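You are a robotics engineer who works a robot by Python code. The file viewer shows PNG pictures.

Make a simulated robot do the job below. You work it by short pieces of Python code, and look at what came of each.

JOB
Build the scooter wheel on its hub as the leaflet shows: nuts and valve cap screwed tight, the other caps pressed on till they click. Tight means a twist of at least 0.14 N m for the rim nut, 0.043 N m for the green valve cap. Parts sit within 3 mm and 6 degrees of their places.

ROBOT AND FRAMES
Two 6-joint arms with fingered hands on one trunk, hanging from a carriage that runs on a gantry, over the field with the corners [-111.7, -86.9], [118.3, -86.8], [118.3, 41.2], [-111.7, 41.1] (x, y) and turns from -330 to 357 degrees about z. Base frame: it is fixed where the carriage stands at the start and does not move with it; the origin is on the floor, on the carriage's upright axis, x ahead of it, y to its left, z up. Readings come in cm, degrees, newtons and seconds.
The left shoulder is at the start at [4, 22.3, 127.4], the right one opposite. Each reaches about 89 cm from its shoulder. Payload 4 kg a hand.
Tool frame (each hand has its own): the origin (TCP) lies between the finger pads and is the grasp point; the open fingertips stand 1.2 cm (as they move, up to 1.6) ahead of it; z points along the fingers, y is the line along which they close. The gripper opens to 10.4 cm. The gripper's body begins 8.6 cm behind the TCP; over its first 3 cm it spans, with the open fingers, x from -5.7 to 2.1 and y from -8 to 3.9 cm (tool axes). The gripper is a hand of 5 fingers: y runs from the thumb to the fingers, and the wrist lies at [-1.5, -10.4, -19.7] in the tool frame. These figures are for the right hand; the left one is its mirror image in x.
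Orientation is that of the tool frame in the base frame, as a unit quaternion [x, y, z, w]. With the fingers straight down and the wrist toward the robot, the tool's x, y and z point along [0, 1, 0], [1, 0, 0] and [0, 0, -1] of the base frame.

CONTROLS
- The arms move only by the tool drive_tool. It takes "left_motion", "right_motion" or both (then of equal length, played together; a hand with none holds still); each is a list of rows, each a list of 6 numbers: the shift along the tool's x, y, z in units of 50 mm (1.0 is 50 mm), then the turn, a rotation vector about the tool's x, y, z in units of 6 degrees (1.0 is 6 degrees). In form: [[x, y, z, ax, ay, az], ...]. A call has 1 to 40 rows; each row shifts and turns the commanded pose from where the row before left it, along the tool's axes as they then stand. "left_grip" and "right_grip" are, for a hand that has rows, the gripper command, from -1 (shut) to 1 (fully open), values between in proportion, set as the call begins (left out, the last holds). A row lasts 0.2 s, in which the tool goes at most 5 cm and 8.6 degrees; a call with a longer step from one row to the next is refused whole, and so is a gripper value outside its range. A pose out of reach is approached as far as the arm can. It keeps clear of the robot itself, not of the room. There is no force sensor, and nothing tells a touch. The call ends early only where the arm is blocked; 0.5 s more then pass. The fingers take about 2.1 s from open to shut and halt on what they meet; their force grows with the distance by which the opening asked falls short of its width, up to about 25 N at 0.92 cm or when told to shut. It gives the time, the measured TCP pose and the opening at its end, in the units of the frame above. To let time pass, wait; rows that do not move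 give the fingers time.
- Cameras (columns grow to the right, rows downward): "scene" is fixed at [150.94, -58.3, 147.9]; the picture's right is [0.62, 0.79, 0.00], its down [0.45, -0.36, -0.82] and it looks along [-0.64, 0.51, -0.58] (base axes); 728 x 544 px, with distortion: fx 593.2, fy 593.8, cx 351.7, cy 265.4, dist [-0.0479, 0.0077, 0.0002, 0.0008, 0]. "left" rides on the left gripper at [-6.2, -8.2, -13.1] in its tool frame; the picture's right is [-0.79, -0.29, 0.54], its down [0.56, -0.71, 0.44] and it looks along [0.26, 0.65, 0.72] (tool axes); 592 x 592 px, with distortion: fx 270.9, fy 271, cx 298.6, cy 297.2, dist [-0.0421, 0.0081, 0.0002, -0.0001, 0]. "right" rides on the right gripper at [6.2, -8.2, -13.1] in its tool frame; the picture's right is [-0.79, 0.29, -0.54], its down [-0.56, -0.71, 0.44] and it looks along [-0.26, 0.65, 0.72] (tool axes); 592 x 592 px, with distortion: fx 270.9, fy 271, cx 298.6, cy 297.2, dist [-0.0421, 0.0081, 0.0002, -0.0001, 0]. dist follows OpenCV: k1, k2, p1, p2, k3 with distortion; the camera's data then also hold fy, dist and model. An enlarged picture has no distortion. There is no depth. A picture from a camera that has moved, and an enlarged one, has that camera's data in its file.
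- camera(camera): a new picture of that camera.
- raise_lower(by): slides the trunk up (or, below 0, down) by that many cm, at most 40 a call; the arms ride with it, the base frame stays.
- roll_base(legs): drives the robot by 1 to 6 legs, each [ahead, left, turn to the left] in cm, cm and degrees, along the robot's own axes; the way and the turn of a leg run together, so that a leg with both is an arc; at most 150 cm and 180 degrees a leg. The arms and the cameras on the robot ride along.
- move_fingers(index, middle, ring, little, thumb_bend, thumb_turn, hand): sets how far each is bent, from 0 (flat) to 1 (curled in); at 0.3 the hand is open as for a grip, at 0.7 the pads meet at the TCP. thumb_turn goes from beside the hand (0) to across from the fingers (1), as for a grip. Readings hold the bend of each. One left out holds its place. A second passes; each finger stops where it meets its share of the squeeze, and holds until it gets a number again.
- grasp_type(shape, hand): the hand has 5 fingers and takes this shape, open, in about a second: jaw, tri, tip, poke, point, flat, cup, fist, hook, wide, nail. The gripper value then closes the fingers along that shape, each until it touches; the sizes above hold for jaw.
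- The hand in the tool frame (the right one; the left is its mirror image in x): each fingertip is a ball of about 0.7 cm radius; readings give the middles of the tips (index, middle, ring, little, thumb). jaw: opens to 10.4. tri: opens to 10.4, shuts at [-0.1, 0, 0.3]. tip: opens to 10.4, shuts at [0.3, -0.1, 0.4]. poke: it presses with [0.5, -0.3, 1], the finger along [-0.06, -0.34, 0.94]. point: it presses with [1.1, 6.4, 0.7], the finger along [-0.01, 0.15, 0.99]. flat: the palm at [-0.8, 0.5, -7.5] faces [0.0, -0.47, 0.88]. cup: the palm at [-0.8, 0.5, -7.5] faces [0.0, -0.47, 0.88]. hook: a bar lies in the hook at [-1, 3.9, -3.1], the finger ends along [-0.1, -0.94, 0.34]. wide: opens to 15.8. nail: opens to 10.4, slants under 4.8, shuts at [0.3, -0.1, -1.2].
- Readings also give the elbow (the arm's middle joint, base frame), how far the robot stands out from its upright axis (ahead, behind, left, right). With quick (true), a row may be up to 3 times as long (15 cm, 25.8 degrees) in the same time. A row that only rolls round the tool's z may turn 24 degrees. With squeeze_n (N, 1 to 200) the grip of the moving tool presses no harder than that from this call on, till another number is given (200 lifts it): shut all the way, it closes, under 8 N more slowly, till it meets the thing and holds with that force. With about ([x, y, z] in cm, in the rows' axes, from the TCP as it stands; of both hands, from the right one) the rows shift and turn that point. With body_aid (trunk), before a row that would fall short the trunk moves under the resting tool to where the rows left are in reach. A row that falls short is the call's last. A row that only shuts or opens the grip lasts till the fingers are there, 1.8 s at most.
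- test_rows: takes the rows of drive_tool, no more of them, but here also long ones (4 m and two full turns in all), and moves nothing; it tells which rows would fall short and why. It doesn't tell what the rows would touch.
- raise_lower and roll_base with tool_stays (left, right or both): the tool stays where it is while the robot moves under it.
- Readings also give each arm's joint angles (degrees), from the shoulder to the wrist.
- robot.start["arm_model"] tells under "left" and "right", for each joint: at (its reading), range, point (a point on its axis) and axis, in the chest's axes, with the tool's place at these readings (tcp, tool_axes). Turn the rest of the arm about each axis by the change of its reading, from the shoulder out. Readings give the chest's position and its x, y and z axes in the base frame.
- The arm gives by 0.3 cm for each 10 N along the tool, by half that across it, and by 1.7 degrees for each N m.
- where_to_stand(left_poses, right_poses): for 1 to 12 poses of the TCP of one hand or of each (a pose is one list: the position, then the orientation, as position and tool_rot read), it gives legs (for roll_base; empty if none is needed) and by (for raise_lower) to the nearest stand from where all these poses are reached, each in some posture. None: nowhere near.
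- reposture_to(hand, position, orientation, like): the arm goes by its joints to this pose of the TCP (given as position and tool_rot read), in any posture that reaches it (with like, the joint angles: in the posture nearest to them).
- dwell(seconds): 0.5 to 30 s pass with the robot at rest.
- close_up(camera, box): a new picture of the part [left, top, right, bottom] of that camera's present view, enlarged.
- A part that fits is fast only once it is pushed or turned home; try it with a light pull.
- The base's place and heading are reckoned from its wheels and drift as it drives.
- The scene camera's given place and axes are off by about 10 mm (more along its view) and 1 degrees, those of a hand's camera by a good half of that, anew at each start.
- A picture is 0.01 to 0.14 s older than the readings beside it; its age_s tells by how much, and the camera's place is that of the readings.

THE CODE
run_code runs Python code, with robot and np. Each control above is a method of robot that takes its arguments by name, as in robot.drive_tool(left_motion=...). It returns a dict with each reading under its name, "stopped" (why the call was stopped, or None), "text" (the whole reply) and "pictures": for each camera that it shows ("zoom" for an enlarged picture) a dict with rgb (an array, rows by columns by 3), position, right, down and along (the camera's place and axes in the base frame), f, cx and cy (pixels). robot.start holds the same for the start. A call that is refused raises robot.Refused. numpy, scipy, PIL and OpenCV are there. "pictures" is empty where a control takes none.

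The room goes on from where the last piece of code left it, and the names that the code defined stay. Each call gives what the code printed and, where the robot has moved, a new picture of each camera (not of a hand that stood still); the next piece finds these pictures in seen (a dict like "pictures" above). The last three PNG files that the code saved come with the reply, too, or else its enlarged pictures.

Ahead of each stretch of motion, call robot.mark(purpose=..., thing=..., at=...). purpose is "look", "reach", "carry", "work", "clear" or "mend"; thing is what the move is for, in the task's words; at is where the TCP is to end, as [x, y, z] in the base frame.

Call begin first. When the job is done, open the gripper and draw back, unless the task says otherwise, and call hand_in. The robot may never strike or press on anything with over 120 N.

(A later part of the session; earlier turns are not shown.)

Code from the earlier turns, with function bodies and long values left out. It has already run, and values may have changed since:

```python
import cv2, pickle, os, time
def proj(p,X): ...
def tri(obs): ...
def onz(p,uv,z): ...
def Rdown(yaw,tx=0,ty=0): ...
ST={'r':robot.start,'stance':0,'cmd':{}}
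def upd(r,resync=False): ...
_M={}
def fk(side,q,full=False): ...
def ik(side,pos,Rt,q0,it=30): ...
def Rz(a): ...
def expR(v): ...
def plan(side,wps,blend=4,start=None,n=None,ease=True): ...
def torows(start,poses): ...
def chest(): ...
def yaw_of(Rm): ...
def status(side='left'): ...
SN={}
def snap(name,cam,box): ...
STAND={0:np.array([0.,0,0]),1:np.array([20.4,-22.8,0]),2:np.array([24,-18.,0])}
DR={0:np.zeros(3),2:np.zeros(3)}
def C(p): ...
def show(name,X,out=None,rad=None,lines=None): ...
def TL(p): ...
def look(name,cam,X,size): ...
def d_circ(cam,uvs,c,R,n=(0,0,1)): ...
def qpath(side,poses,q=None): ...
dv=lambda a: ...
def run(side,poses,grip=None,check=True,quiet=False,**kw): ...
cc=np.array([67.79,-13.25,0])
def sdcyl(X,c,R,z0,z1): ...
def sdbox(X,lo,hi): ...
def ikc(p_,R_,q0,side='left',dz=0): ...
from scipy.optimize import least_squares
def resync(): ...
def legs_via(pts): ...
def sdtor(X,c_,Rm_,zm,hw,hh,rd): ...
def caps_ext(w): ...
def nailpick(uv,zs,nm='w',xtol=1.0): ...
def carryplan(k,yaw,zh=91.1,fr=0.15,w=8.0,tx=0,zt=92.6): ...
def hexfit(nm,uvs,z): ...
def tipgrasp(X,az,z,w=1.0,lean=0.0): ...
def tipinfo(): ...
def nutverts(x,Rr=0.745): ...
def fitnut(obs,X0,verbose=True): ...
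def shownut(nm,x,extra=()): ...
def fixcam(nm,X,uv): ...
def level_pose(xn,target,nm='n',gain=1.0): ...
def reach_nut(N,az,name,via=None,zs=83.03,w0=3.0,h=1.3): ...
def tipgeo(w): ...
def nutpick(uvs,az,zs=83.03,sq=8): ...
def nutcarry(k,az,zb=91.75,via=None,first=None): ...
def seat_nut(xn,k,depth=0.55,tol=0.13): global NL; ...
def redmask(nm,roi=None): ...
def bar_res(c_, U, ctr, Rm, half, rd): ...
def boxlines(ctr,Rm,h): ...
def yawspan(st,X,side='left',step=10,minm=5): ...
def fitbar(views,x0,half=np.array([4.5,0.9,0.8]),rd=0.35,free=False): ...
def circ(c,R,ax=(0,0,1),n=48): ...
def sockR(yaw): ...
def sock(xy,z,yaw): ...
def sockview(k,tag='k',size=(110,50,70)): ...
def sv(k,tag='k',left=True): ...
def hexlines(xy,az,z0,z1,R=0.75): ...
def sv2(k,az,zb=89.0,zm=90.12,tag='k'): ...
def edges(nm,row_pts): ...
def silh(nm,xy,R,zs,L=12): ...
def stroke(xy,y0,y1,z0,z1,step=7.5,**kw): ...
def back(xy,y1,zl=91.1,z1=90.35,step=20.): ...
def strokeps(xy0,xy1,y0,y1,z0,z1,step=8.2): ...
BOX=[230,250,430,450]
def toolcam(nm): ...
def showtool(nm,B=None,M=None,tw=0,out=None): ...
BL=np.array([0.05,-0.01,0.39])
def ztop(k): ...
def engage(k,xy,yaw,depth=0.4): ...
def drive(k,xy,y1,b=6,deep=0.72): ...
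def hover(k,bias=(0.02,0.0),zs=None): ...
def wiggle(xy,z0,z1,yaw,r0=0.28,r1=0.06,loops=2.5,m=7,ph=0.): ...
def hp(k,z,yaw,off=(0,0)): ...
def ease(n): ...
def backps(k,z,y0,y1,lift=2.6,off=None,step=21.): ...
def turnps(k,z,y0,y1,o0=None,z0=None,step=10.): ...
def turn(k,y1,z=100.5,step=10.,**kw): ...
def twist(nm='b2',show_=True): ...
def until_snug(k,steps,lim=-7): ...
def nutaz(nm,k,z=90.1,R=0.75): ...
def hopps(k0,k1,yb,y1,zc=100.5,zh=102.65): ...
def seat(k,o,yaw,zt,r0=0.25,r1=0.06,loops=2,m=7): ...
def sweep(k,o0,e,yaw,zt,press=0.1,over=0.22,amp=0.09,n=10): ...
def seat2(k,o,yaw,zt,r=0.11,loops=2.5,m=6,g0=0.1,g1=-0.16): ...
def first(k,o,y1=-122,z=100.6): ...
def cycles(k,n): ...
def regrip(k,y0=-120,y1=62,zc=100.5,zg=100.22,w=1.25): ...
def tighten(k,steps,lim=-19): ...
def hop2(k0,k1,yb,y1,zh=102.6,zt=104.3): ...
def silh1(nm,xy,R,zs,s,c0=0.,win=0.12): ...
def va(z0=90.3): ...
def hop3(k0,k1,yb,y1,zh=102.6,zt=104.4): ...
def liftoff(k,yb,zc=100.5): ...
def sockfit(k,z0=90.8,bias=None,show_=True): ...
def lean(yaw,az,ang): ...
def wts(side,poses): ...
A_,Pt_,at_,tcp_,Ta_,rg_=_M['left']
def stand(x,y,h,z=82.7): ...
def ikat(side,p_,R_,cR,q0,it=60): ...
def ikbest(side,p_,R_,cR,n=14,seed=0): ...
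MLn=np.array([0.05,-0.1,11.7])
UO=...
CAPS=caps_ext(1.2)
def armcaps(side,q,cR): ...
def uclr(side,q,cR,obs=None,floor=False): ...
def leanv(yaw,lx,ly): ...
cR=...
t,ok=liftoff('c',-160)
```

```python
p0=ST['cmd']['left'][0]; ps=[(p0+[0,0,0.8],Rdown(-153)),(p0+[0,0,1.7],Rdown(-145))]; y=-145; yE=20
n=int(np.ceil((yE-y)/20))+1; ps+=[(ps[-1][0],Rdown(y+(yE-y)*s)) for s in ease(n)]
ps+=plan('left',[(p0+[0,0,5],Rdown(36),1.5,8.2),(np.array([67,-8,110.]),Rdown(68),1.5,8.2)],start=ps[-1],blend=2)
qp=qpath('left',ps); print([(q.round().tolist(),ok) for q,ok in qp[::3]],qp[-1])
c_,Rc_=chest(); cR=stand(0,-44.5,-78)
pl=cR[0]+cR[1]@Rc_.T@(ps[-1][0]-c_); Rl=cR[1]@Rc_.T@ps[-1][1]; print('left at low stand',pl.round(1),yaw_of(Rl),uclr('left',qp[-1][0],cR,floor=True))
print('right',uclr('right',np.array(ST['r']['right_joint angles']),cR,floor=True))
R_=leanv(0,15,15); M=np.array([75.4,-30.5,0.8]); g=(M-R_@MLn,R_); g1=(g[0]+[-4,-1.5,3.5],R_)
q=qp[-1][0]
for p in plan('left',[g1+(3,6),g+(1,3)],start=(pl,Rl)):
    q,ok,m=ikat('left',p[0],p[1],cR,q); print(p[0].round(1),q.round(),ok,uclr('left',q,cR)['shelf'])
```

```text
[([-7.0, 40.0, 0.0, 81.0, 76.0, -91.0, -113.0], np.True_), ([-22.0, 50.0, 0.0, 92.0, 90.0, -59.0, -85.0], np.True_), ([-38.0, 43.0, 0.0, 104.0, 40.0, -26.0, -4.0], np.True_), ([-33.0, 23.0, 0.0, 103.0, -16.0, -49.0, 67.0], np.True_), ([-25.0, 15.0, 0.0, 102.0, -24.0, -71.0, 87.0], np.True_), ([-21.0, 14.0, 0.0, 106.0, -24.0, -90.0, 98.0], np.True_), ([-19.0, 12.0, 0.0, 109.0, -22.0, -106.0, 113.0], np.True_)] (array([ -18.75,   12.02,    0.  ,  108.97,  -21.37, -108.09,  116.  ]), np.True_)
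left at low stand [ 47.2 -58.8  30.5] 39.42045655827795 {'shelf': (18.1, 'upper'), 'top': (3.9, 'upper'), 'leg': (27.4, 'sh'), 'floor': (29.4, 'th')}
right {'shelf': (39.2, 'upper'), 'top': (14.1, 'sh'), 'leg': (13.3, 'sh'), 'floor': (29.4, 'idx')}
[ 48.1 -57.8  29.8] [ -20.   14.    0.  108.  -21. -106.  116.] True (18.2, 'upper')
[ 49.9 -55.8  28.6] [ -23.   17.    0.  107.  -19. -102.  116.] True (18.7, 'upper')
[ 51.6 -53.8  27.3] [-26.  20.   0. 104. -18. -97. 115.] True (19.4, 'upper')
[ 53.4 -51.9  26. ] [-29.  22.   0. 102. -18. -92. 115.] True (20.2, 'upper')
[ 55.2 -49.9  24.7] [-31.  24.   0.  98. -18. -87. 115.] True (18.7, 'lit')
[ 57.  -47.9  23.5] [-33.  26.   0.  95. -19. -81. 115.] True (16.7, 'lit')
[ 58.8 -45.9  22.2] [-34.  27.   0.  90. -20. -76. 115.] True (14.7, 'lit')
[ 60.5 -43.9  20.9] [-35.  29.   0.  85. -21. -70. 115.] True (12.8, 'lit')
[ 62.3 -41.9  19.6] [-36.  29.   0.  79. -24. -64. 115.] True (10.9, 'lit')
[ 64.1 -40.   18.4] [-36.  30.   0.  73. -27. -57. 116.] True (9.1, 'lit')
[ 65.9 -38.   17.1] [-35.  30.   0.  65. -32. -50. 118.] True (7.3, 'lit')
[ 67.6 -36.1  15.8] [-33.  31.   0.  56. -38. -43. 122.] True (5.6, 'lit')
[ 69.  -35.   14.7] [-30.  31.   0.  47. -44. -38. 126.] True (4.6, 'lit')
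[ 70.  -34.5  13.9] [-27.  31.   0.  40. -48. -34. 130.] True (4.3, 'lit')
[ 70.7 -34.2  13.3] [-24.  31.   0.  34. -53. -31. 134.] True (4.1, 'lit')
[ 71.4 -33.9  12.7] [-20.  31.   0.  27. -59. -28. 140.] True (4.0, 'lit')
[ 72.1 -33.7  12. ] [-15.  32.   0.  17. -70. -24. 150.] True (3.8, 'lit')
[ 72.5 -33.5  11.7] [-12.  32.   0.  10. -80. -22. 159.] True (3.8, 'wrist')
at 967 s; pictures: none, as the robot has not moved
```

```python
run('left',ps); t=twist('b2')
look('hs','scene',np.r_[cc[:2],90],90)
ql=np.array(ST['r']['left_joint angles']); qr=np.array(ST['r']['right_joint angles'])
UO2=dict(UO); UO2.update(kit=('b',(-25,-28,82),(44.5,2,95)),tyre=('c',cc[:2],13.2,82,91.3))
for yb in (-44.5,-48):
    print(yb,[(z,min(uclr('left',ql,stand(-2,yb,-78,z),UO2).items(),key=lambda a:a[1][0])) for z in (150,135,120,110,100,90,82.7)])
print(legs_via([(-4,-22,-58),(-3,-48,-78)]), ST['r']['robot x, y, heading'])
```

```text
left t 971.3 pos [ 67.09  -7.91 110.08] yaw 67.9 dev [0.09 0.09 0.08] rot dev [ 0.23 -0.04 -0.15] w 1.11 q [ -19.   12.    0.  109.  -22. -108.  116.] chest z 162.24
twist -6 dy -0.36 score 2.43
-44.5 [(150, ('kit', (15.6, 'upper'))), (135, ('kit', (2.2, 'upper'))), (120, ('kit', (-1.0, 'upper'))), (110, ('top', (-3.0, 'upper'))), (100, ('top', (-0.3, 'upper'))), (90, ('top', (2.2, 'upper'))), (82.7, ('top', (4.0, 'upper')))]
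-48 [(150, ('kit', (16.8, 'upper'))), (135, ('kit', (4.8, 'upper'))), (120, ('top', (2.0, 'upper'))), (110, ('top', (0.5, 'upper'))), (100, ('top', (2.7, 'upper'))), (90, ('top', (5.4, 'upper'))), (82.7, ('top', (7.4, 'upper')))]
[[-10.248827775911266, -20.688054023224325, -8.579543441722059], [24.60612089727385, -8.857488218849328, -20.0]] [19.09, -18.09, -49.6]
at 971 s; pictures: scene, left, b2.png, hs.png
```

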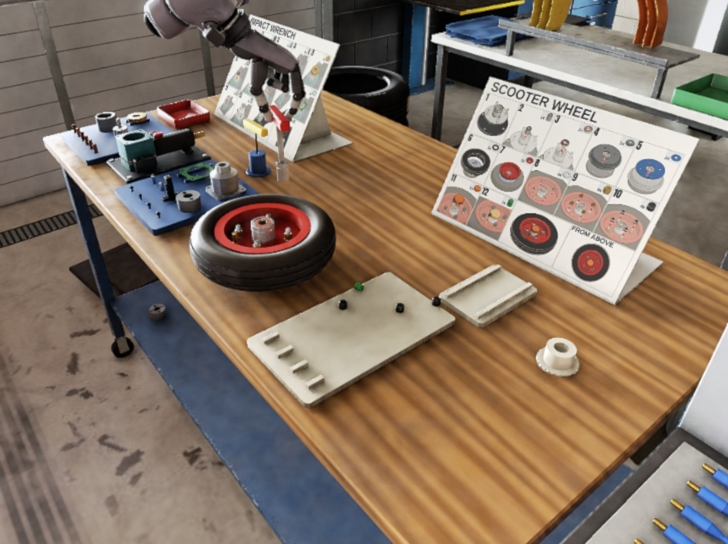

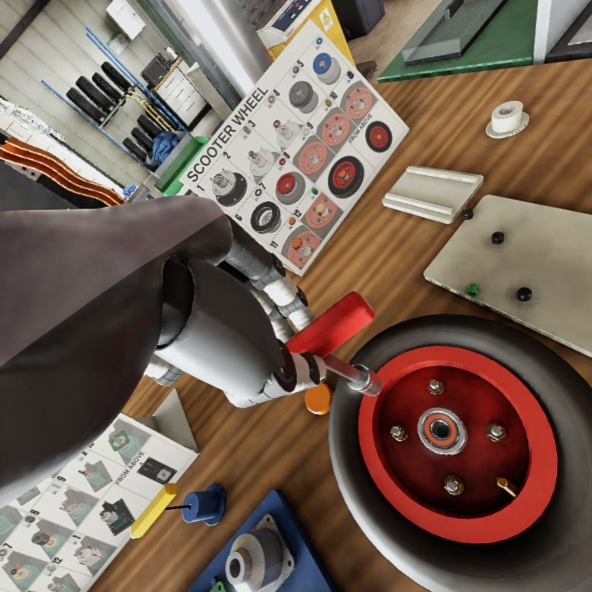

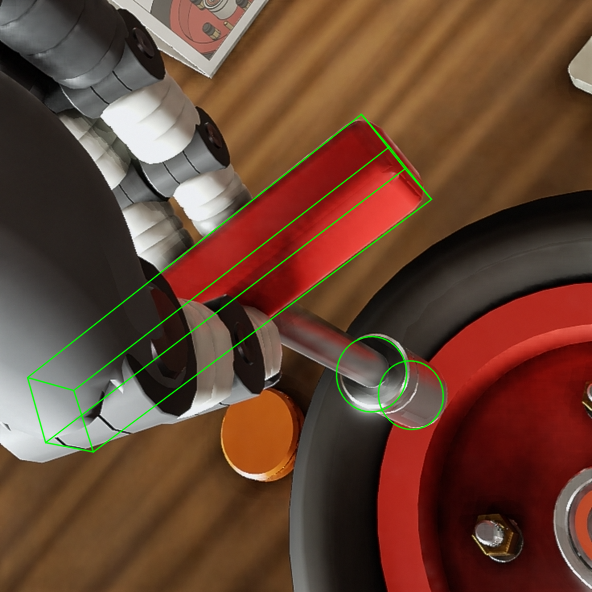

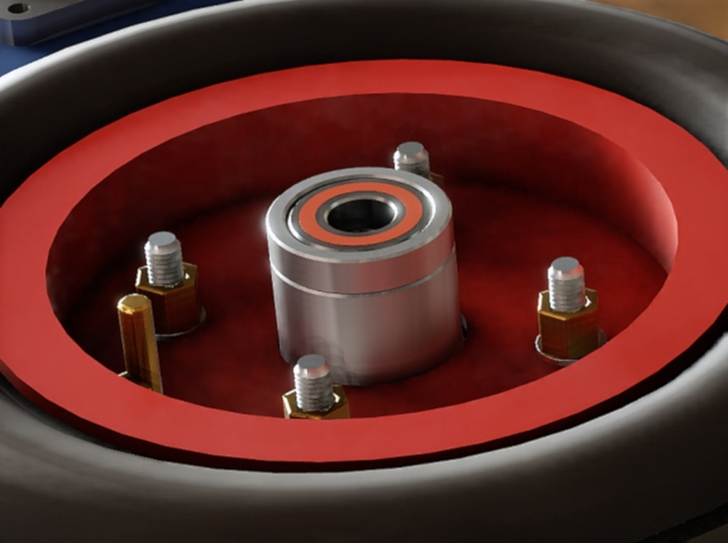

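```python
robot.mark(purpose='mend',thing='black nut cap on the floor (rake it in with the T-handle)',at=[44,-67,110])
r=robot.roll_base(legs=legs_via([(-4,-23,-58),(-3,-53,-78)])); upd(r); resync(); print(r['robot x, y, heading'],r['chest position'],r.get('stopped')); status(); status('right')
ST['stance']=13; STAND[13]=chest()[0]*[1,1,0]; DR[13]=np.zeros(3)
```

```text
[-3.09, -53.16, -78.3] [-3.36, -53.08, 162.15] None
left t 974.9 pos [ 43.82 -67.51 110.09] yaw 39.1 dev [-0.13 -0.05  0.08] rot dev [-0.07  0.08 -0.01] w 1.07 q [ -19.   12.    0.  109.  -21. -108.  116.] chest z 162.15
right t 974.9 pos [  -6.08 -102.15  109.91] yaw 12.0 dev [ 0.12 -0.01 -0.11] rot dev [ 0.08  0.09 -0.03] w 2.76 q [ 18.  -6.   0.  84.  32. -98. -83.] chest z 162.15
at 975 s; pictures: scene, right, left
```

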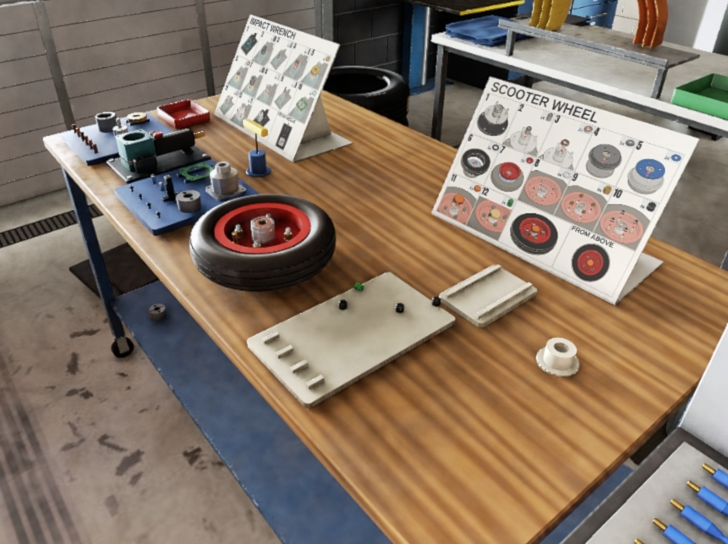

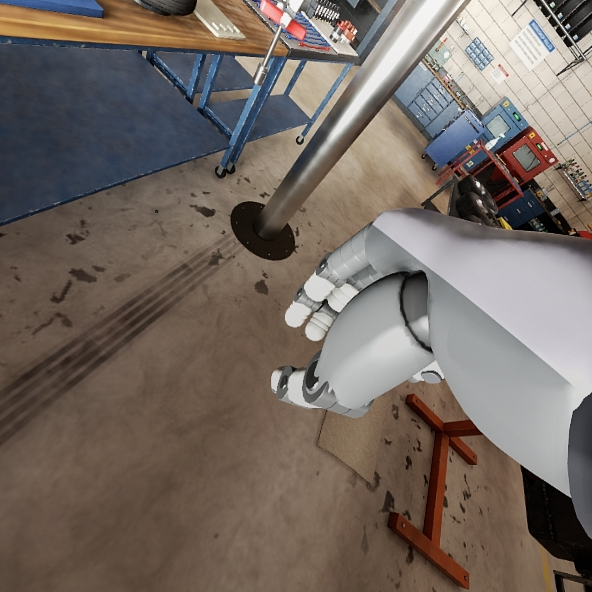

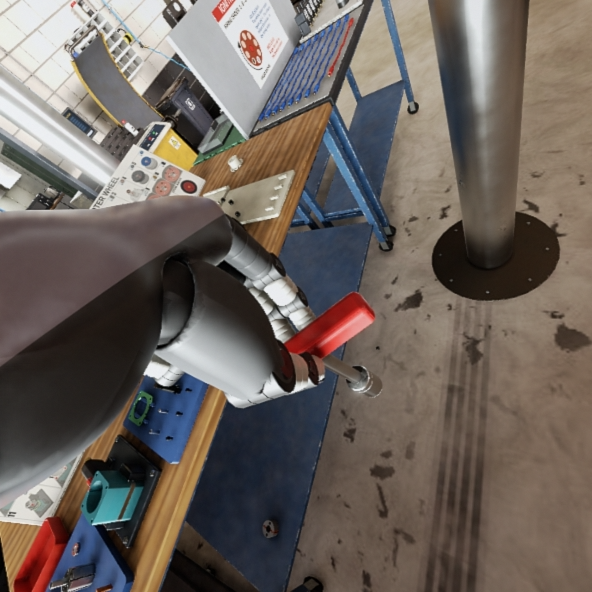

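```python
CAP=np.array([73.4,-30.5,0.76])
look('f0r','right',CAP,60); look('f0t','right',np.array([70,-20,85.]),150)
r=robot.raise_lower(by=-40); upd(r); resync(); print(r['chest position'],r.get('stopped'))
look('f1r','right',CAP,60); look('f1l','left',CAP,100)
ql=np.array(ST['r']['left_joint angles']); print(ql,ST['r']['left_elbow'],ST['r']['stands out'],ST['r']['trunk travel left (down, up)'])
if not r.get('stopped'):
    r=robot.raise_lower(by=-39.3); upd(r); resync(); print(r['chest position'],r.get('stopped'),r['trunk travel left (down, up)']); status()
    look('f2r','right',CAP,60); look('f2l','left',CAP,100)
```

```text
[-3.26, -53.1, 122.15] None
[ -18.9   12.2    0.   109.5  -21.4 -108.2  115.8] [24.71, -43.01, 89.47] [53.6, 9.7, 47.8, 28.4] [-39.5, 40.5]
[-3.42, -53.05, 82.85] None [-0.2, 79.8]
left t 985.7 pos [ 43.9  -67.59  30.76] yaw 39.1 dev [-0.05 -0.13  0.05] rot dev [ 0.03  0.03 -0.01] w 1.07 q [ -19.   12.    0.  109.  -21. -108.  116.] chest z 82.85
at 986 s; pictures: scene, right, left, f1l.png, f2r.png, f2l.png
```

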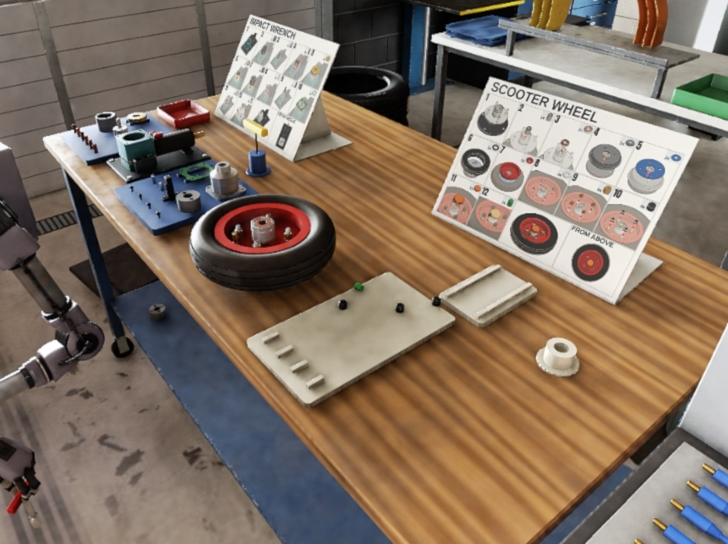

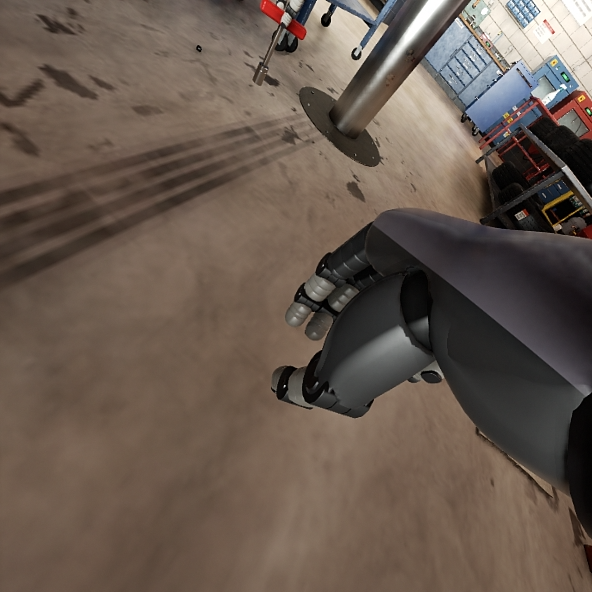

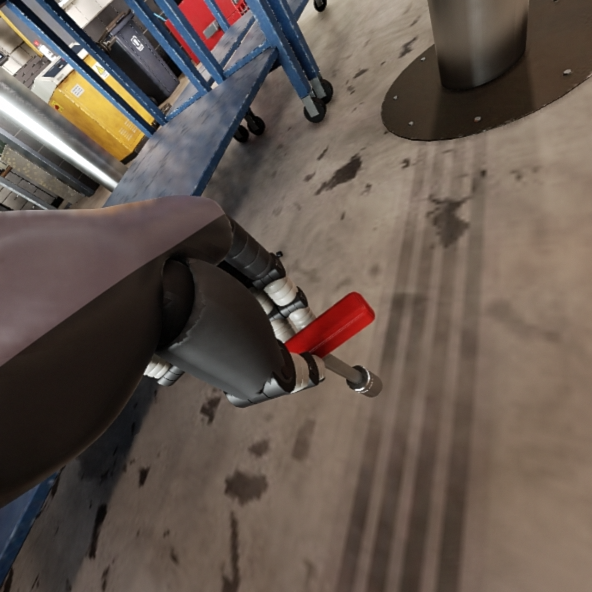

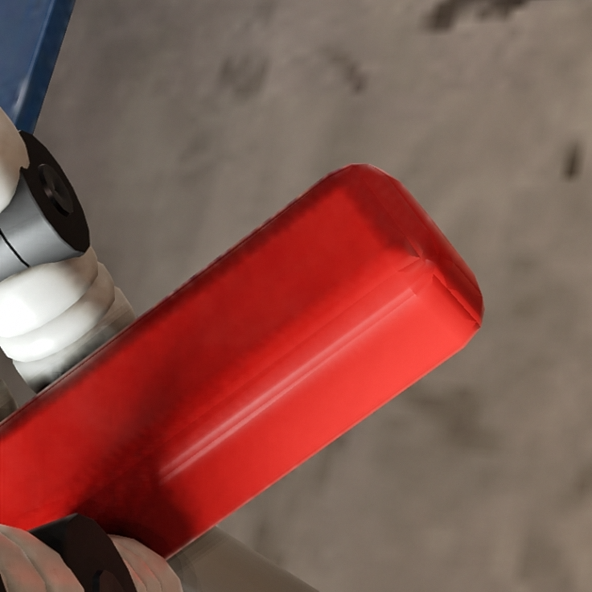

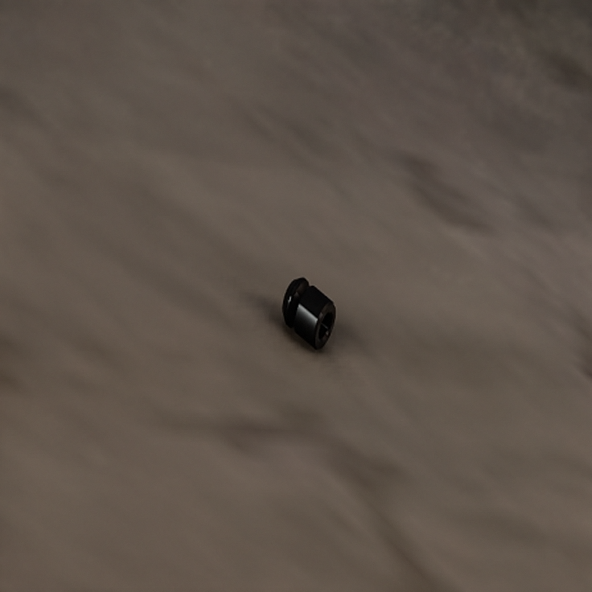

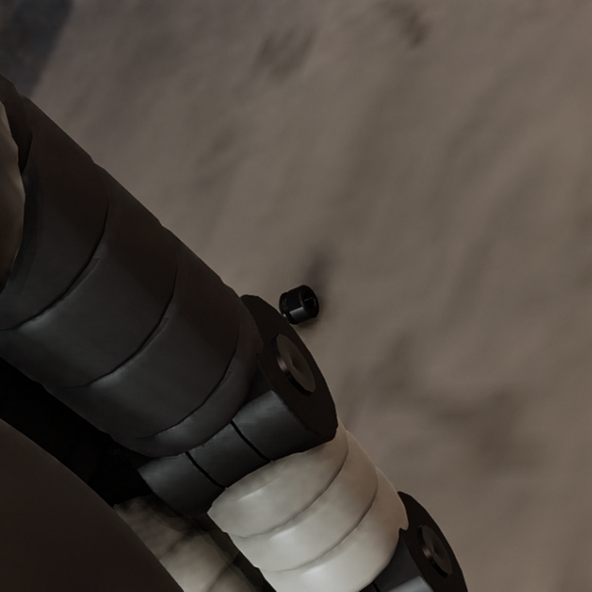

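```python
print(onz(C(SN['f2l']),(299,305),0.76),onz(C(SN['f2r']),(309,314),0.76),tri([(C(SN['f2l']),(299,305)),(C(SN['f2r']),(309,314))]))
def cyl_lines(X,az,R=0.76,h=1.25,el=0):
    a=dv(az)*np.cos(np.radians(el))+np.array([0,0,np.sin(np.radians(el))]); return [circ(X+a*h/2,R,a),circ(X-a*h/2,R,a)]
Xc=onz(C(SN['f2l']),(299,305),0.76)
look('f2l','left',Xc,40); Xr=onz(C(SN['f2r']),(309,314),0.76); look('f2r','right',Xr,30)
show('f2l',[],lines=cyl_lines(Xc,95)); show('f2r',[],lines=cyl_lines(Xr,95))
snap('fl','left',[0,0,592,592])
show('fl',[],lines=[np.array([[x,-26,z] for x in np.linspace(10,120,30)]) for z in (25.7,22)])
```

```text
[ 73.12 -30.52   0.76] [ 73.13 -30.84   0.76] (array([ 73.01, -30.81,   0.87]), [0.12, 0.12])
at 986 s; pictures: f2l.png, f2r.png, fl.png
```

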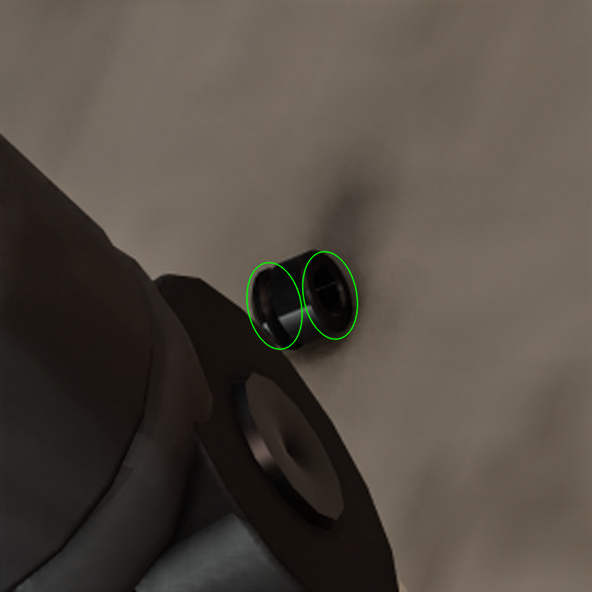

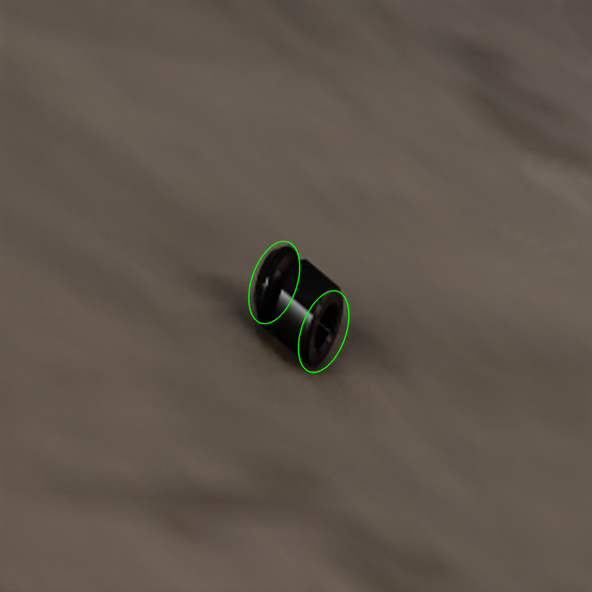

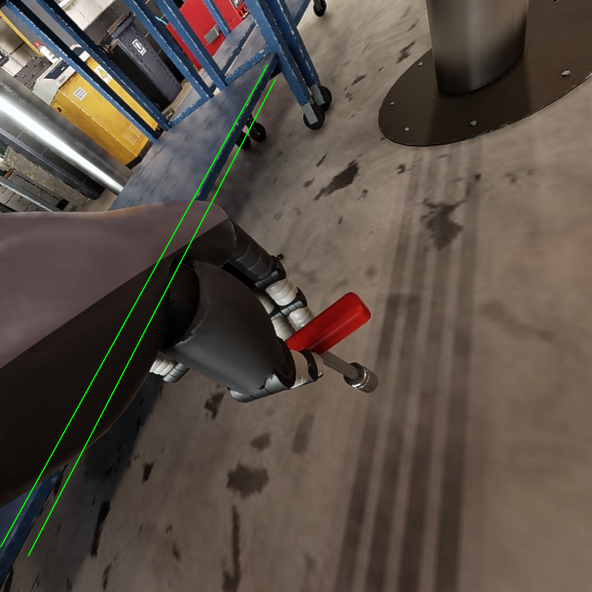

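```python
CAP=np.array([73.1,-30.6,0.76]); UO['shelf']=('b',(-20,-26,23.5),(120,40,25.7))
c_,Rc_=chest(); h_=np.degrees(np.arctan2(Rc_[1,0],Rc_[0,0]))
for xm in (66,69,72,75,78,81):
    R_=leanv(0,15,15); M=np.array([xm,-30.6,0.8]); o=wts('left',[(M-R_@MLn,R_)]); print(xm,None if o is None else ([tuple(float(v) for v in p) for p in o[0]],float(o[1])))
for xm in (72,75,78,81,84):
    R_=leanv(0,15,0); M=np.array([xm,-55,0.8]); o=wts('left',[(M-R_@MLn,R_)]); print(xm,None if o is None else ([tuple(float(v) for v in p) for p in o[0]],float(o[1])))
```

```text
66 ([(-5.0, -45.7, -78.1)], 82.8)
69 None
72 None
75 None
78 None
81 None
72 None
75 None
78 None
81 None
84 None
at 986 s; pictures: scene
```

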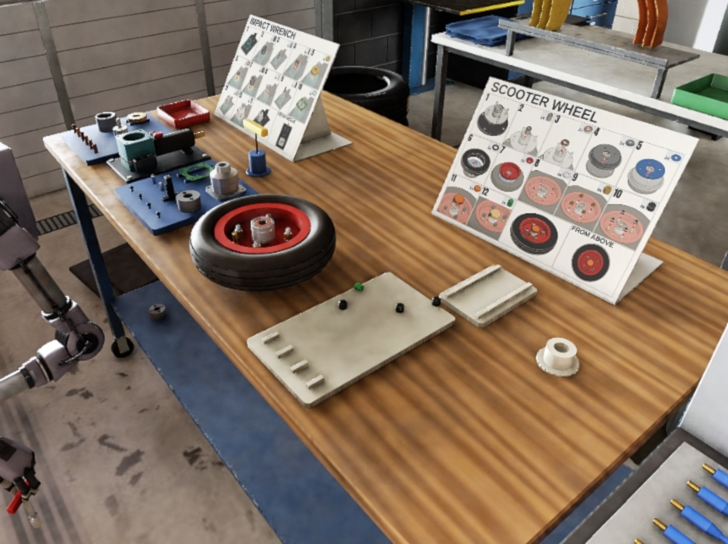

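```python
for st_ in [(-1.5,-44.5,-78),(-1.5,-45,-72),(-1.5,-43.5,-78)]:
    cR=stand(*st_,82.8); res=[]
    for yaw in range(-30,75,10):
        for lx in (10,15,20,25):
            for ly in (0,5,10,15,20):
                R_=leanv(yaw,lx,ly); M=np.array([75.2,-30.7,0.35+np.sin(np.radians(np.hypot(lx,ly)))]); p_=M-R_@MLn
                q,ok,m=ikat('left',p_,R_,cR,np.array([-24,31,0,34,-53,-31,134.]),40)
                if ok and q[5]<-8:
                    u=uclr('left',q,cR)
                    if u['shelf'][0]>1.0: res.append((round(q[3]),yaw,lx,ly,q.round().tolist(),u['shelf'],u['top']))
    res.sort(reverse=True); print(st_,len(res))
    for r_ in res[:4]: print('  ',r_)
```

```text
(-1.5, -44.5, -78) 0
(-1.5, -45, -72) 0
(-1.5, -43.5, -78) 0
at 986 s; pictures: none, as the robot has not moved
```

```python
r=robot.roll_base(legs=legs_via([(-1.8,-44.6,-78),(1.5,-44.6,-78)])); upd(r); resync(); print(r['robot x, y, heading'],r['chest position'],r.get('stopped')); print([l for l in r['text'].split('\n') if 'stop' in l or 'leg' in l]); status()
ST['stance']=14; STAND[14]=chest()[0]*[1,1,0]; DR[14]=np.zeros(3)
look('ts','scene',np.array([20,-38,78.]),200)
```

```text
STOPPED: stopped in leg 2: the robot was blocked (the scanner: something stands in the base's way); the commanded pose is now the measured one
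[0.1, -44.4, -78.0] [0.18, -44.8, 82.81] stopped in leg 2: the robot was blocked (the scanner: something stands in the base's way); the commanded pose is now the measured one
["stopped in leg 2: the robot was blocked (the scanner: something stands in the base's way); the commanded pose is now the measured one"]
left t 989.8 pos [ 47.53 -59.05  30.67] yaw 39.2 dev [-0.01 -0.04 -0.06] rot dev [-0.06  0.06 -0.06] w 1.07 q [ -19.   12.    0.  109.  -21. -108.  116.] chest z 82.81
at 990 s; pictures: scene, right, left, ts.png
```

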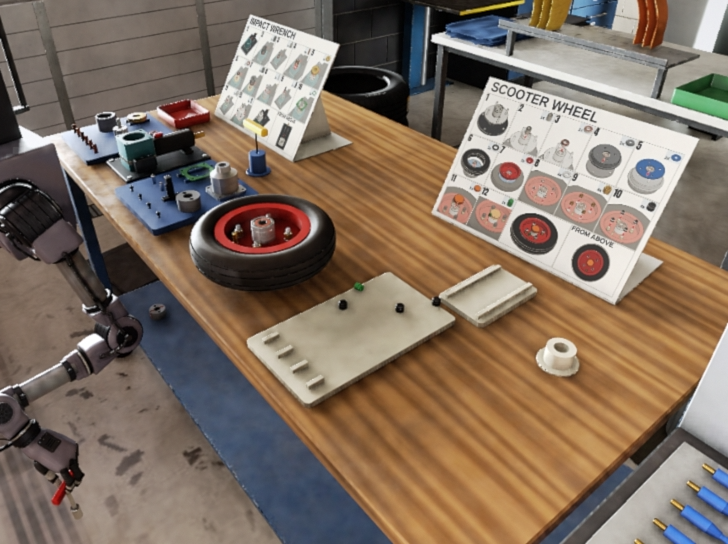

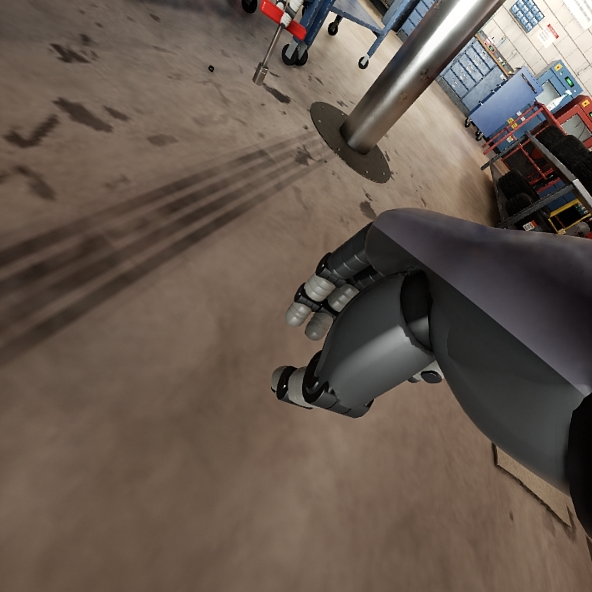

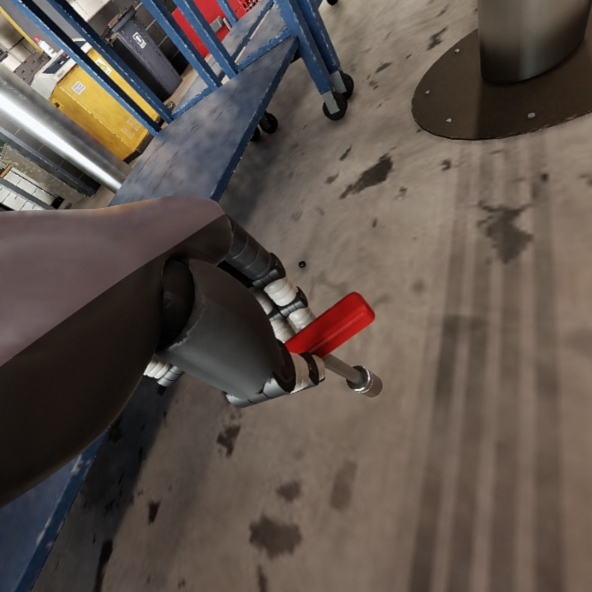

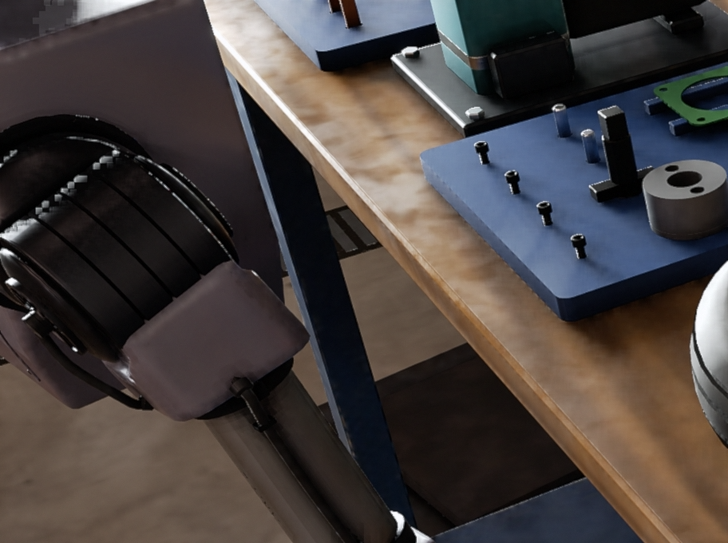

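```python
def findcap(nm,X0,cam='left',size=50,z=0.76):
    look(nm,cam,X0,size); im=SN[nm]['rgb'].astype(np.float32); g=cv2.GaussianBlur(im.mean(2),(0,0),2); bg=np.median(g)
    m=cv2.morphologyEx((g<0.5*bg).astype(np.uint8),cv2.MORPH_CLOSE,np.ones((15,15),np.uint8)); n,lab,stt,cen=cv2.connectedComponentsWithStats(m); c=C(SN[nm])
    px=1.45*c['f']/((X0-c['position'])@c['along']); u0=proj(c,X0)[0]; cand=[]
    for i in range(1,n):
        hull=cv2.convexHull(np.argwhere(lab==i)[:,::-1].astype(np.int32)); A=cv2.contourArea(hull)/px**2
        if 0.45<A<1.7:
            Mm=cv2.moments(hull); uv=np.array([Mm['m10'],Mm['m01']])/Mm['m00']; cand.append((np.linalg.norm(uv-u0),uv,A))
    if not cand: print('no cap found'); return None
    _,uv,A=min(cand,key=lambda a:a[0]); X=onz(c,uv,z); print(nm,'cap',X.round(2),'area %.2f'%A); return X
Xl=findcap('f3l',CAP); Xr=findcap('f3r',CAP,'right',40)
cR=chest(); res=[]; X=Xl
for yaw in range(-30,75,10):
    for lx in (10,15,20,25):
        for ly in (0,5,10,15,20):
            R_=leanv(yaw,lx,ly); M=np.array([X[0]+2.05,X[1],0.35+np.sin(np.radians(np.hypot(lx,ly)))]); p_=M-R_@MLn
            q,ok,m=ikat('left',p_,R_,cR,np.array([-24,31,0,34,-53,-31,134.]),40)
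            if ok and q[5]<-8:
                u=uclr('left',q,cR)
                if u['shelf'][0]>1.0: res.append((round(q[3]),yaw,lx,ly,q.round().tolist(),u['shelf'],u['top']))
res.sort(reverse=True); print(len(res))
for r_ in res[:10]: print('  ',r_)
```

```text
f3l cap [ 73.01 -30.65   0.76] area 1.26
f3r cap [ 73.19 -30.9    0.76] area 1.63
30
   (16, 50, 20, 0, [-12.0, 28.0, 0.0, 16.0, -36.0, -32.0, 169.0], (1.6, 'hand'), (4.8, 'upper'))
   (16, 50, 15, 0, [-10.0, 30.0, 0.0, 16.0, -25.0, -30.0, 156.0], (1.3, 'hand'), (5.0, 'upper'))
   (15, 60, 20, 0, [-9.0, 29.0, 0.0, 15.0, -24.0, -35.0, 165.0], (1.9, 'hand'), (5.2, 'upper'))
   (15, -30, 20, 20, [-17.0, 36.0, 0.0, 15.0, -115.0, -19.0, 167.0], (2.4, 'fore'), (3.8, 'upper'))
   (14, -20, 15, 20, [-15.0, 35.0, 0.0, 14.0, -99.0, -16.0, 159.0], (4.0, 'wrist'), (4.2, 'upper'))
   (13, 30, 15, 5, [-12.0, 30.0, 0.0, 13.0, -50.0, -27.0, 161.0], (1.9, 'lit'), (4.7, 'upper'))
   (13, 20, 15, 5, [-15.0, 31.0, 0.0, 13.0, -66.0, -23.0, 170.0], (1.7, 'lit'), (4.3, 'upper'))
   (13, -10, 15, 15, [-16.0, 34.0, 0.0, 13.0, -95.0, -19.0, 167.0], (2.8, 'wrist'), (4.1, 'upper'))
   (13, -20, 20, 20, [-14.0, 33.0, 0.0, 13.0, -100.0, -23.0, 159.0], (3.6, 'fore'), (4.3, 'upper'))
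   (12, 10, 15, 10, [-14.0, 31.0, 0.0, 12.0, -73.0, -23.0, 164.0], (2.6, 'lit'), (4.4, 'upper'))
at 990 s; pictures: f3l.png, f3r.png
```

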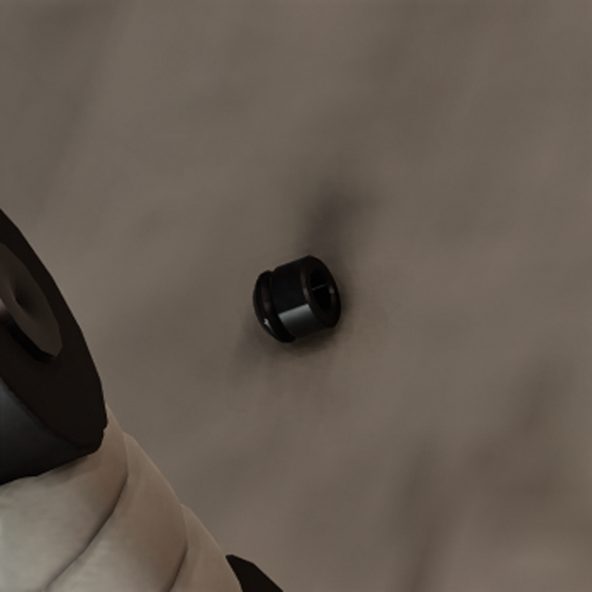

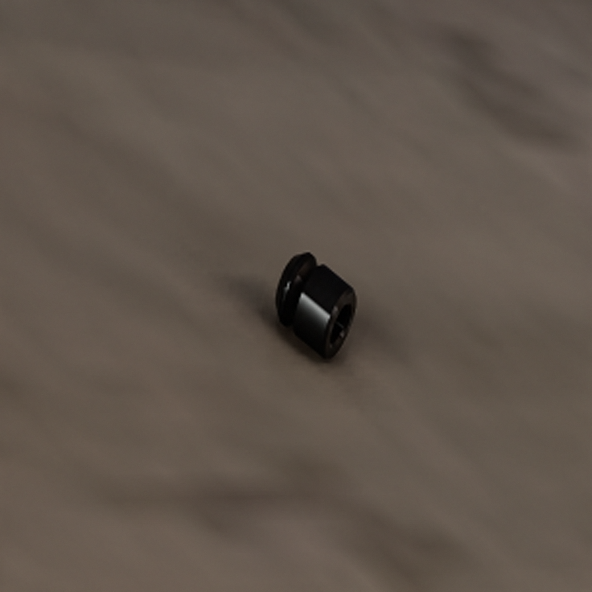

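```python
def rk(M,yaw,lx,ly):
    R_=leanv(yaw,lx,ly); return np.array(M,float)-R_@MLn,R_
X=Xl; g=rk([X[0]+2.05,X[1],0.62],30,15,6); g1=rk([X[0]+1.0,X[1]-0.4,3.6],30,15,6); g0=rk([X[0]-6,X[1]-6,8],32,11,6)
ps=plan('left',[g0+(3.5,6),g1+(1.5,3)],blend=5); ps2=plan('left',[g+(0.4,3)],start=ps[-1])
qp=qpath('left',ps+ps2); print([q.round().tolist() for q,ok in qp[-10:]],all(ok for q,ok in qp)); print(min(uclr('left',q,chest())['shelf'] for q,ok in qp),min(uclr('left',q,chest())['top'] for q,ok in qp))
print(robot.test_rows(left_motion=torows(ST['cmd']['left'],ps+ps2))['text'][:400])
robot.mark(purpose='mend',thing='black nut cap on the floor (rake it in with the T-handle)',at=[float(v) for v in g1[0]])
run('left',ps)
Xl=findcap('f3l',CAP); Xr=findcap('f3r',CAP,'right',40); snap('b2','left',BOX); showtool('b2',B=np.array([0.05,-0.2,0.2]),M=MLn,tw=-4,out='b2')
```

```text
[[-26.0, 31.0, 0.0, 42.0, -29.0, -42.0, 144.0], [-25.0, 31.0, 0.0, 41.0, -30.0, -42.0, 144.0], [-24.0, 31.0, 0.0, 39.0, -31.0, -40.0, 145.0], [-23.0, 31.0, 0.0, 36.0, -33.0, -39.0, 146.0], [-21.0, 30.0, 0.0, 33.0, -34.0, -37.0, 147.0], [-20.0, 30.0, 0.0, 30.0, -36.0, -36.0, 149.0], [-18.0, 30.0, 0.0, 26.0, -39.0, -34.0, 150.0], [-15.0, 30.0, 0.0, 22.0, -42.0, -32.0, 153.0], [-13.0, 30.0, 0.0, 16.0, -46.0, -29.0, 157.0], [-11.0, 30.0, 0.0, 12.0, -50.0, -28.0, 160.0]] True
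(0.5, 'lit') (-0.3, 'upper')
every row is in reach
left fingertips at the last pose, as now bent (base frame): [[73.8, -31.8, 11.9], [72.8, -30.4, 11.8], [68.8, -30.4, 18.0], [67.6, -29.2, 18.3], [70.9, -32.5, 11.2]]
left t 993.3 pos [ 71.25 -32.24  14.93] yaw 30.2 dev [0.15 0.01 0.06] rot dev [-0.09 -0.08 -0.14] w 1.07 q [-26.  31.   0.  42. -29. -42. 144.] chest z 82.81
f3l cap [ 73.01 -30.49   0.76] area 1.26
f3r cap [ 73.17 -30.89   0.76] area 1.69
at 993 s; pictures: scene, left, f3l.png, f3r.png, b2.png
```

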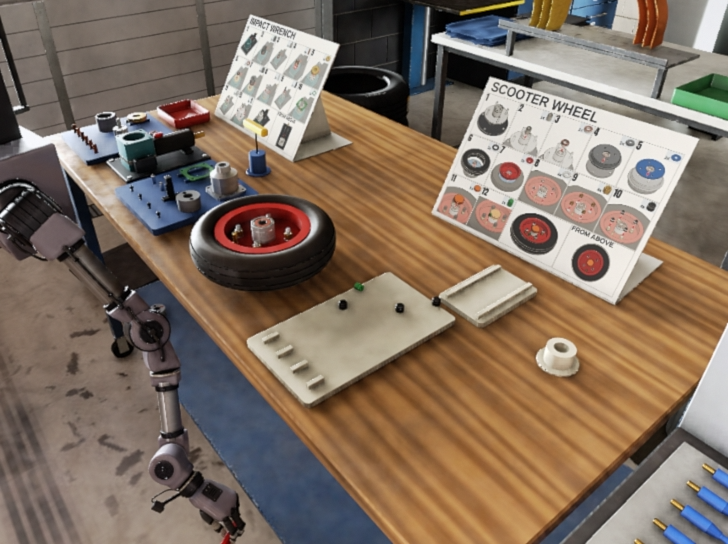

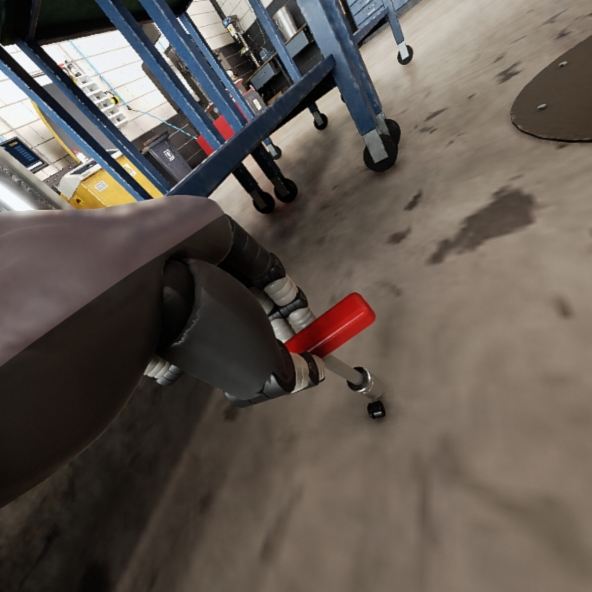

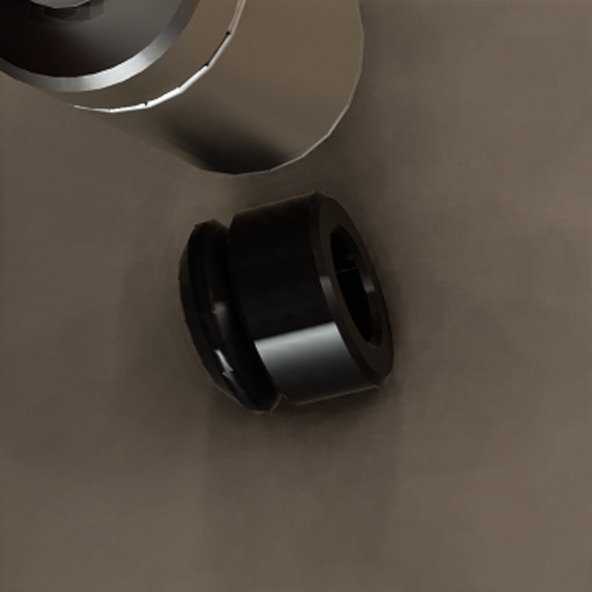

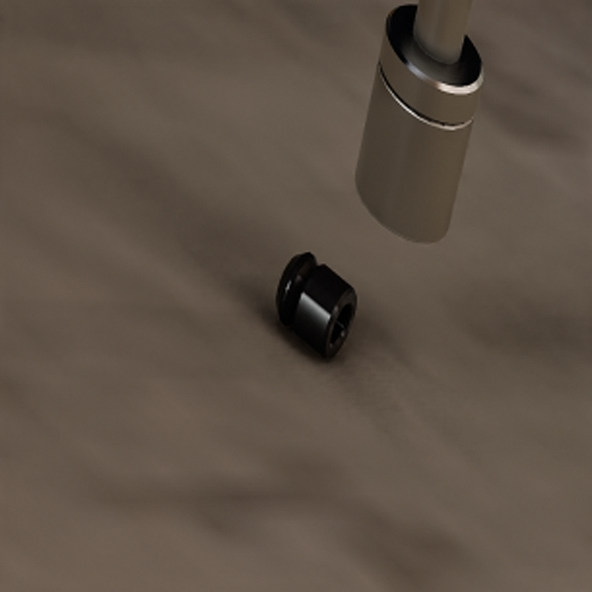

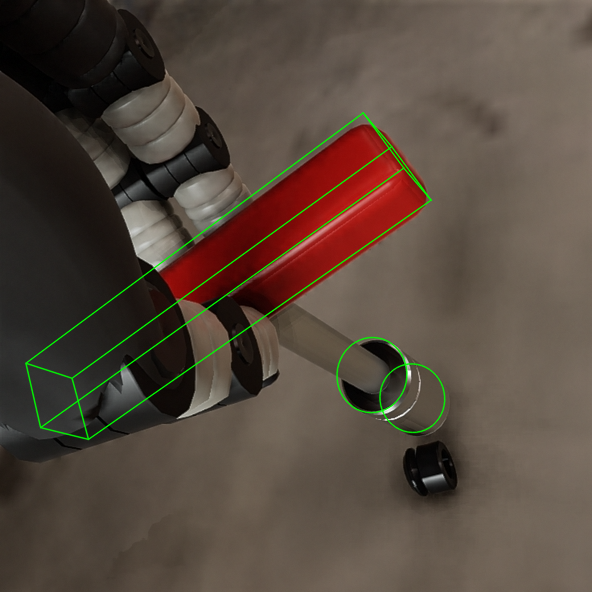

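```python
tp_,tR_=TL('f3l'); cr=C(SN['f3r']); shift=proj(cr,Xr)[0]-proj(cr,Xl)[0]
Ul=np.array([(235,175),(270,169),(302,156),(333,130),(352,97),(363,55)],float); Ur=np.array([(357,185),(366,207),(385,228),(410,241),(432,242),(448,233)],float)-shift
Ut=np.array([(392,13),(386,40),(398,66),(425,87),(455,95),(477,89),(484,70)],float)-shift
def res(v):
    a=tR_@((v-BL)/np.linalg.norm(v-BL)); M=tp_+tR_@v
    return np.r_[np.array(d_circ(C(SN['f3l']),Ul,M,1.02,a))/3,d_circ(cr,Ur,M,1.02,a),np.array(d_circ(cr,Ut,M-3.22*a,1.02,a))]
s=least_squares(res,MLn); print(s.x.round(2),s.fun.round(1),'mouth',(tp_+tR_@s.x).round(2),'cap',Xl.round(2))
MLn=s.x.copy()
def capaz(nm,X):
    im=SN[nm]['rgb'].astype(np.float32); g=cv2.GaussianBlur(im.mean(2),(0,0),2)
    show(nm,[X],out=nm,lines=cyl_lines(X,92,0.74,1.3))
capaz('f3l',Xl)
```

```text
[-0.04 -0.22 11.88] [ 1.3  0.3  0.2  0.  -0.7 -1.  -1.9 -0.7  0.6  0.3 -1.1  0.7 -0.4  0.3  3.   1.5 -1.4 -1.   2.4] mouth [ 74.07 -31.09   3.49] cap [ 73.01 -30.49   0.76]
at 993 s; pictures: f3l.png
```

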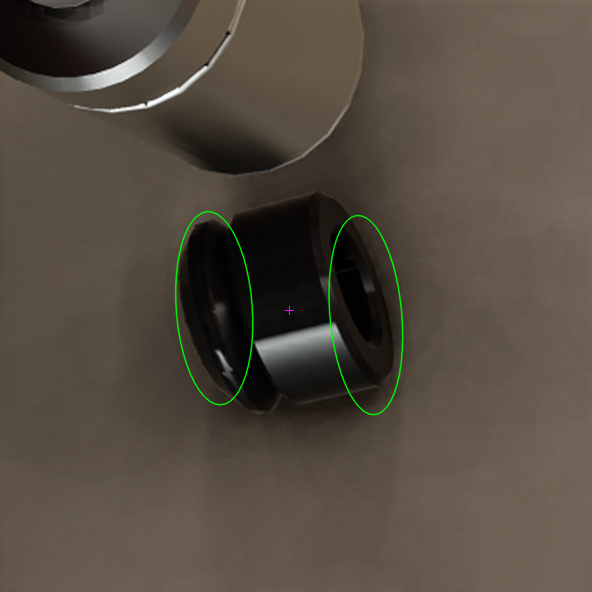

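```python
def capmodel(X,az,prof=((-0.63,0.68),(-0.57,0.74),(0.44,0.74),(0.63,0.52)),el=0):
    a=dv(az)*np.cos(np.radians(el))+np.array([0,0,np.sin(np.radians(el))]); return [circ(X+a*h,R,a,37) for h,R in prof]
def capfit(nm,X0,az0,thr=0.5,z=0.74,prof=None,mask=None,full=False):
    im=SN[nm]['rgb'].astype(np.float32); g=cv2.GaussianBlur(im.mean(2),(0,0),1.5); c=C(SN[nm]); u0=proj(c,X0)[0]
    m=(g<thr*np.median(g)).astype(np.uint8) if mask is None else mask
    m=cv2.morphologyEx(m,cv2.MORPH_CLOSE,np.ones((9,9),np.uint8)); n,lab,stt,cen=cv2.connectedComponentsWithStats(m); px=1.45*c['f']/((X0-c['position'])@c['along'])
    ids=[i for i in range(1,n) if stt[i,4]>0.15*px*px and stt[i,4]<2.2*px*px]; i=min(ids,key=lambda i:np.linalg.norm(cen[i]-u0))
    H=cv2.convexHull(np.argwhere(lab==i)[:,::-1].astype(np.int32))[:,0].astype(float); th=np.radians(np.arange(0,360,7.5)); D=np.c_[np.cos(th),np.sin(th)]; sup=(H@D.T).max(0)
    X1=onz(c,H.mean(0),z); kw={} if prof is None else dict(prof=prof); best=None
    for a0 in ([az0] if not full else range(0,360,30)):
        s=least_squares(lambda v:((proj(c,np.concatenate(capmodel(np.r_[v[:2],z],v[2],**kw)))@D.T).max(0)-sup)/px*145,np.r_[X1[:2],a0],loss='soft_l1',f_scale=2,x_scale=[1,1,30],diff_step=None)
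        if best is None or s.cost<best.cost: best=s
    s=best; X=np.r_[s.x[:2],z]; print(nm,'cap',X.round(2),'az %.0f'%(s.x[2]%360),'res %.1f'%np.abs(s.fun).mean()); L=capmodel(X,s.x[2],**kw)
    show(nm,[X],lines=[L[1],L[-1]]); return X,s.x[2]%360
X,az=capfit('f3l',Xl,107)
for ly in (6,9,12):
  for yaw in (10,20,30):
    u=dv(az-90); g=rk(X*[1,1,0]+2.02*u+[0,0,0.65],yaw,15,ly); q,ok,m=ikc(g[0],g[1],ST['r']['left_joint angles']); print(ly,yaw,ok,q.round(),uclr('left',q,chest())['shelf'])
```

```text
f3l cap [ 73.02 -30.42   0.74] az 99 res 4.0
6 10 False [-17.  33.   0.  13. -83. -21. 172.] (0.5, 'wrist')
6 20 True [-16.  31.   0.  15. -62. -24. 166.] (1.3, 'lit')
6 30 True [-13.  30.   0.  15. -48. -28. 158.] (1.6, 'lit')
9 10 True [-16.  32.   0.  14. -74. -23. 167.] (1.7, 'lit')
9 20 True [-13.  30.   0.  14. -59. -27. 159.] (1.7, 'lit')
9 30 True [ -9.  29.   0.  11. -48. -30. 156.] (1.8, 'lit')
12 10 True [-14.  31.   0.  13. -69. -25. 159.] (2.6, 'lit')
12 20 True [-10.  30.   0.  10. -58. -28. 155.] (2.4, 'lit')
12 30 False [ -4.  29.   0.   4. -52. -30. 155.] (2.5, 'lit')
at 993 s; pictures: f3l.png
```

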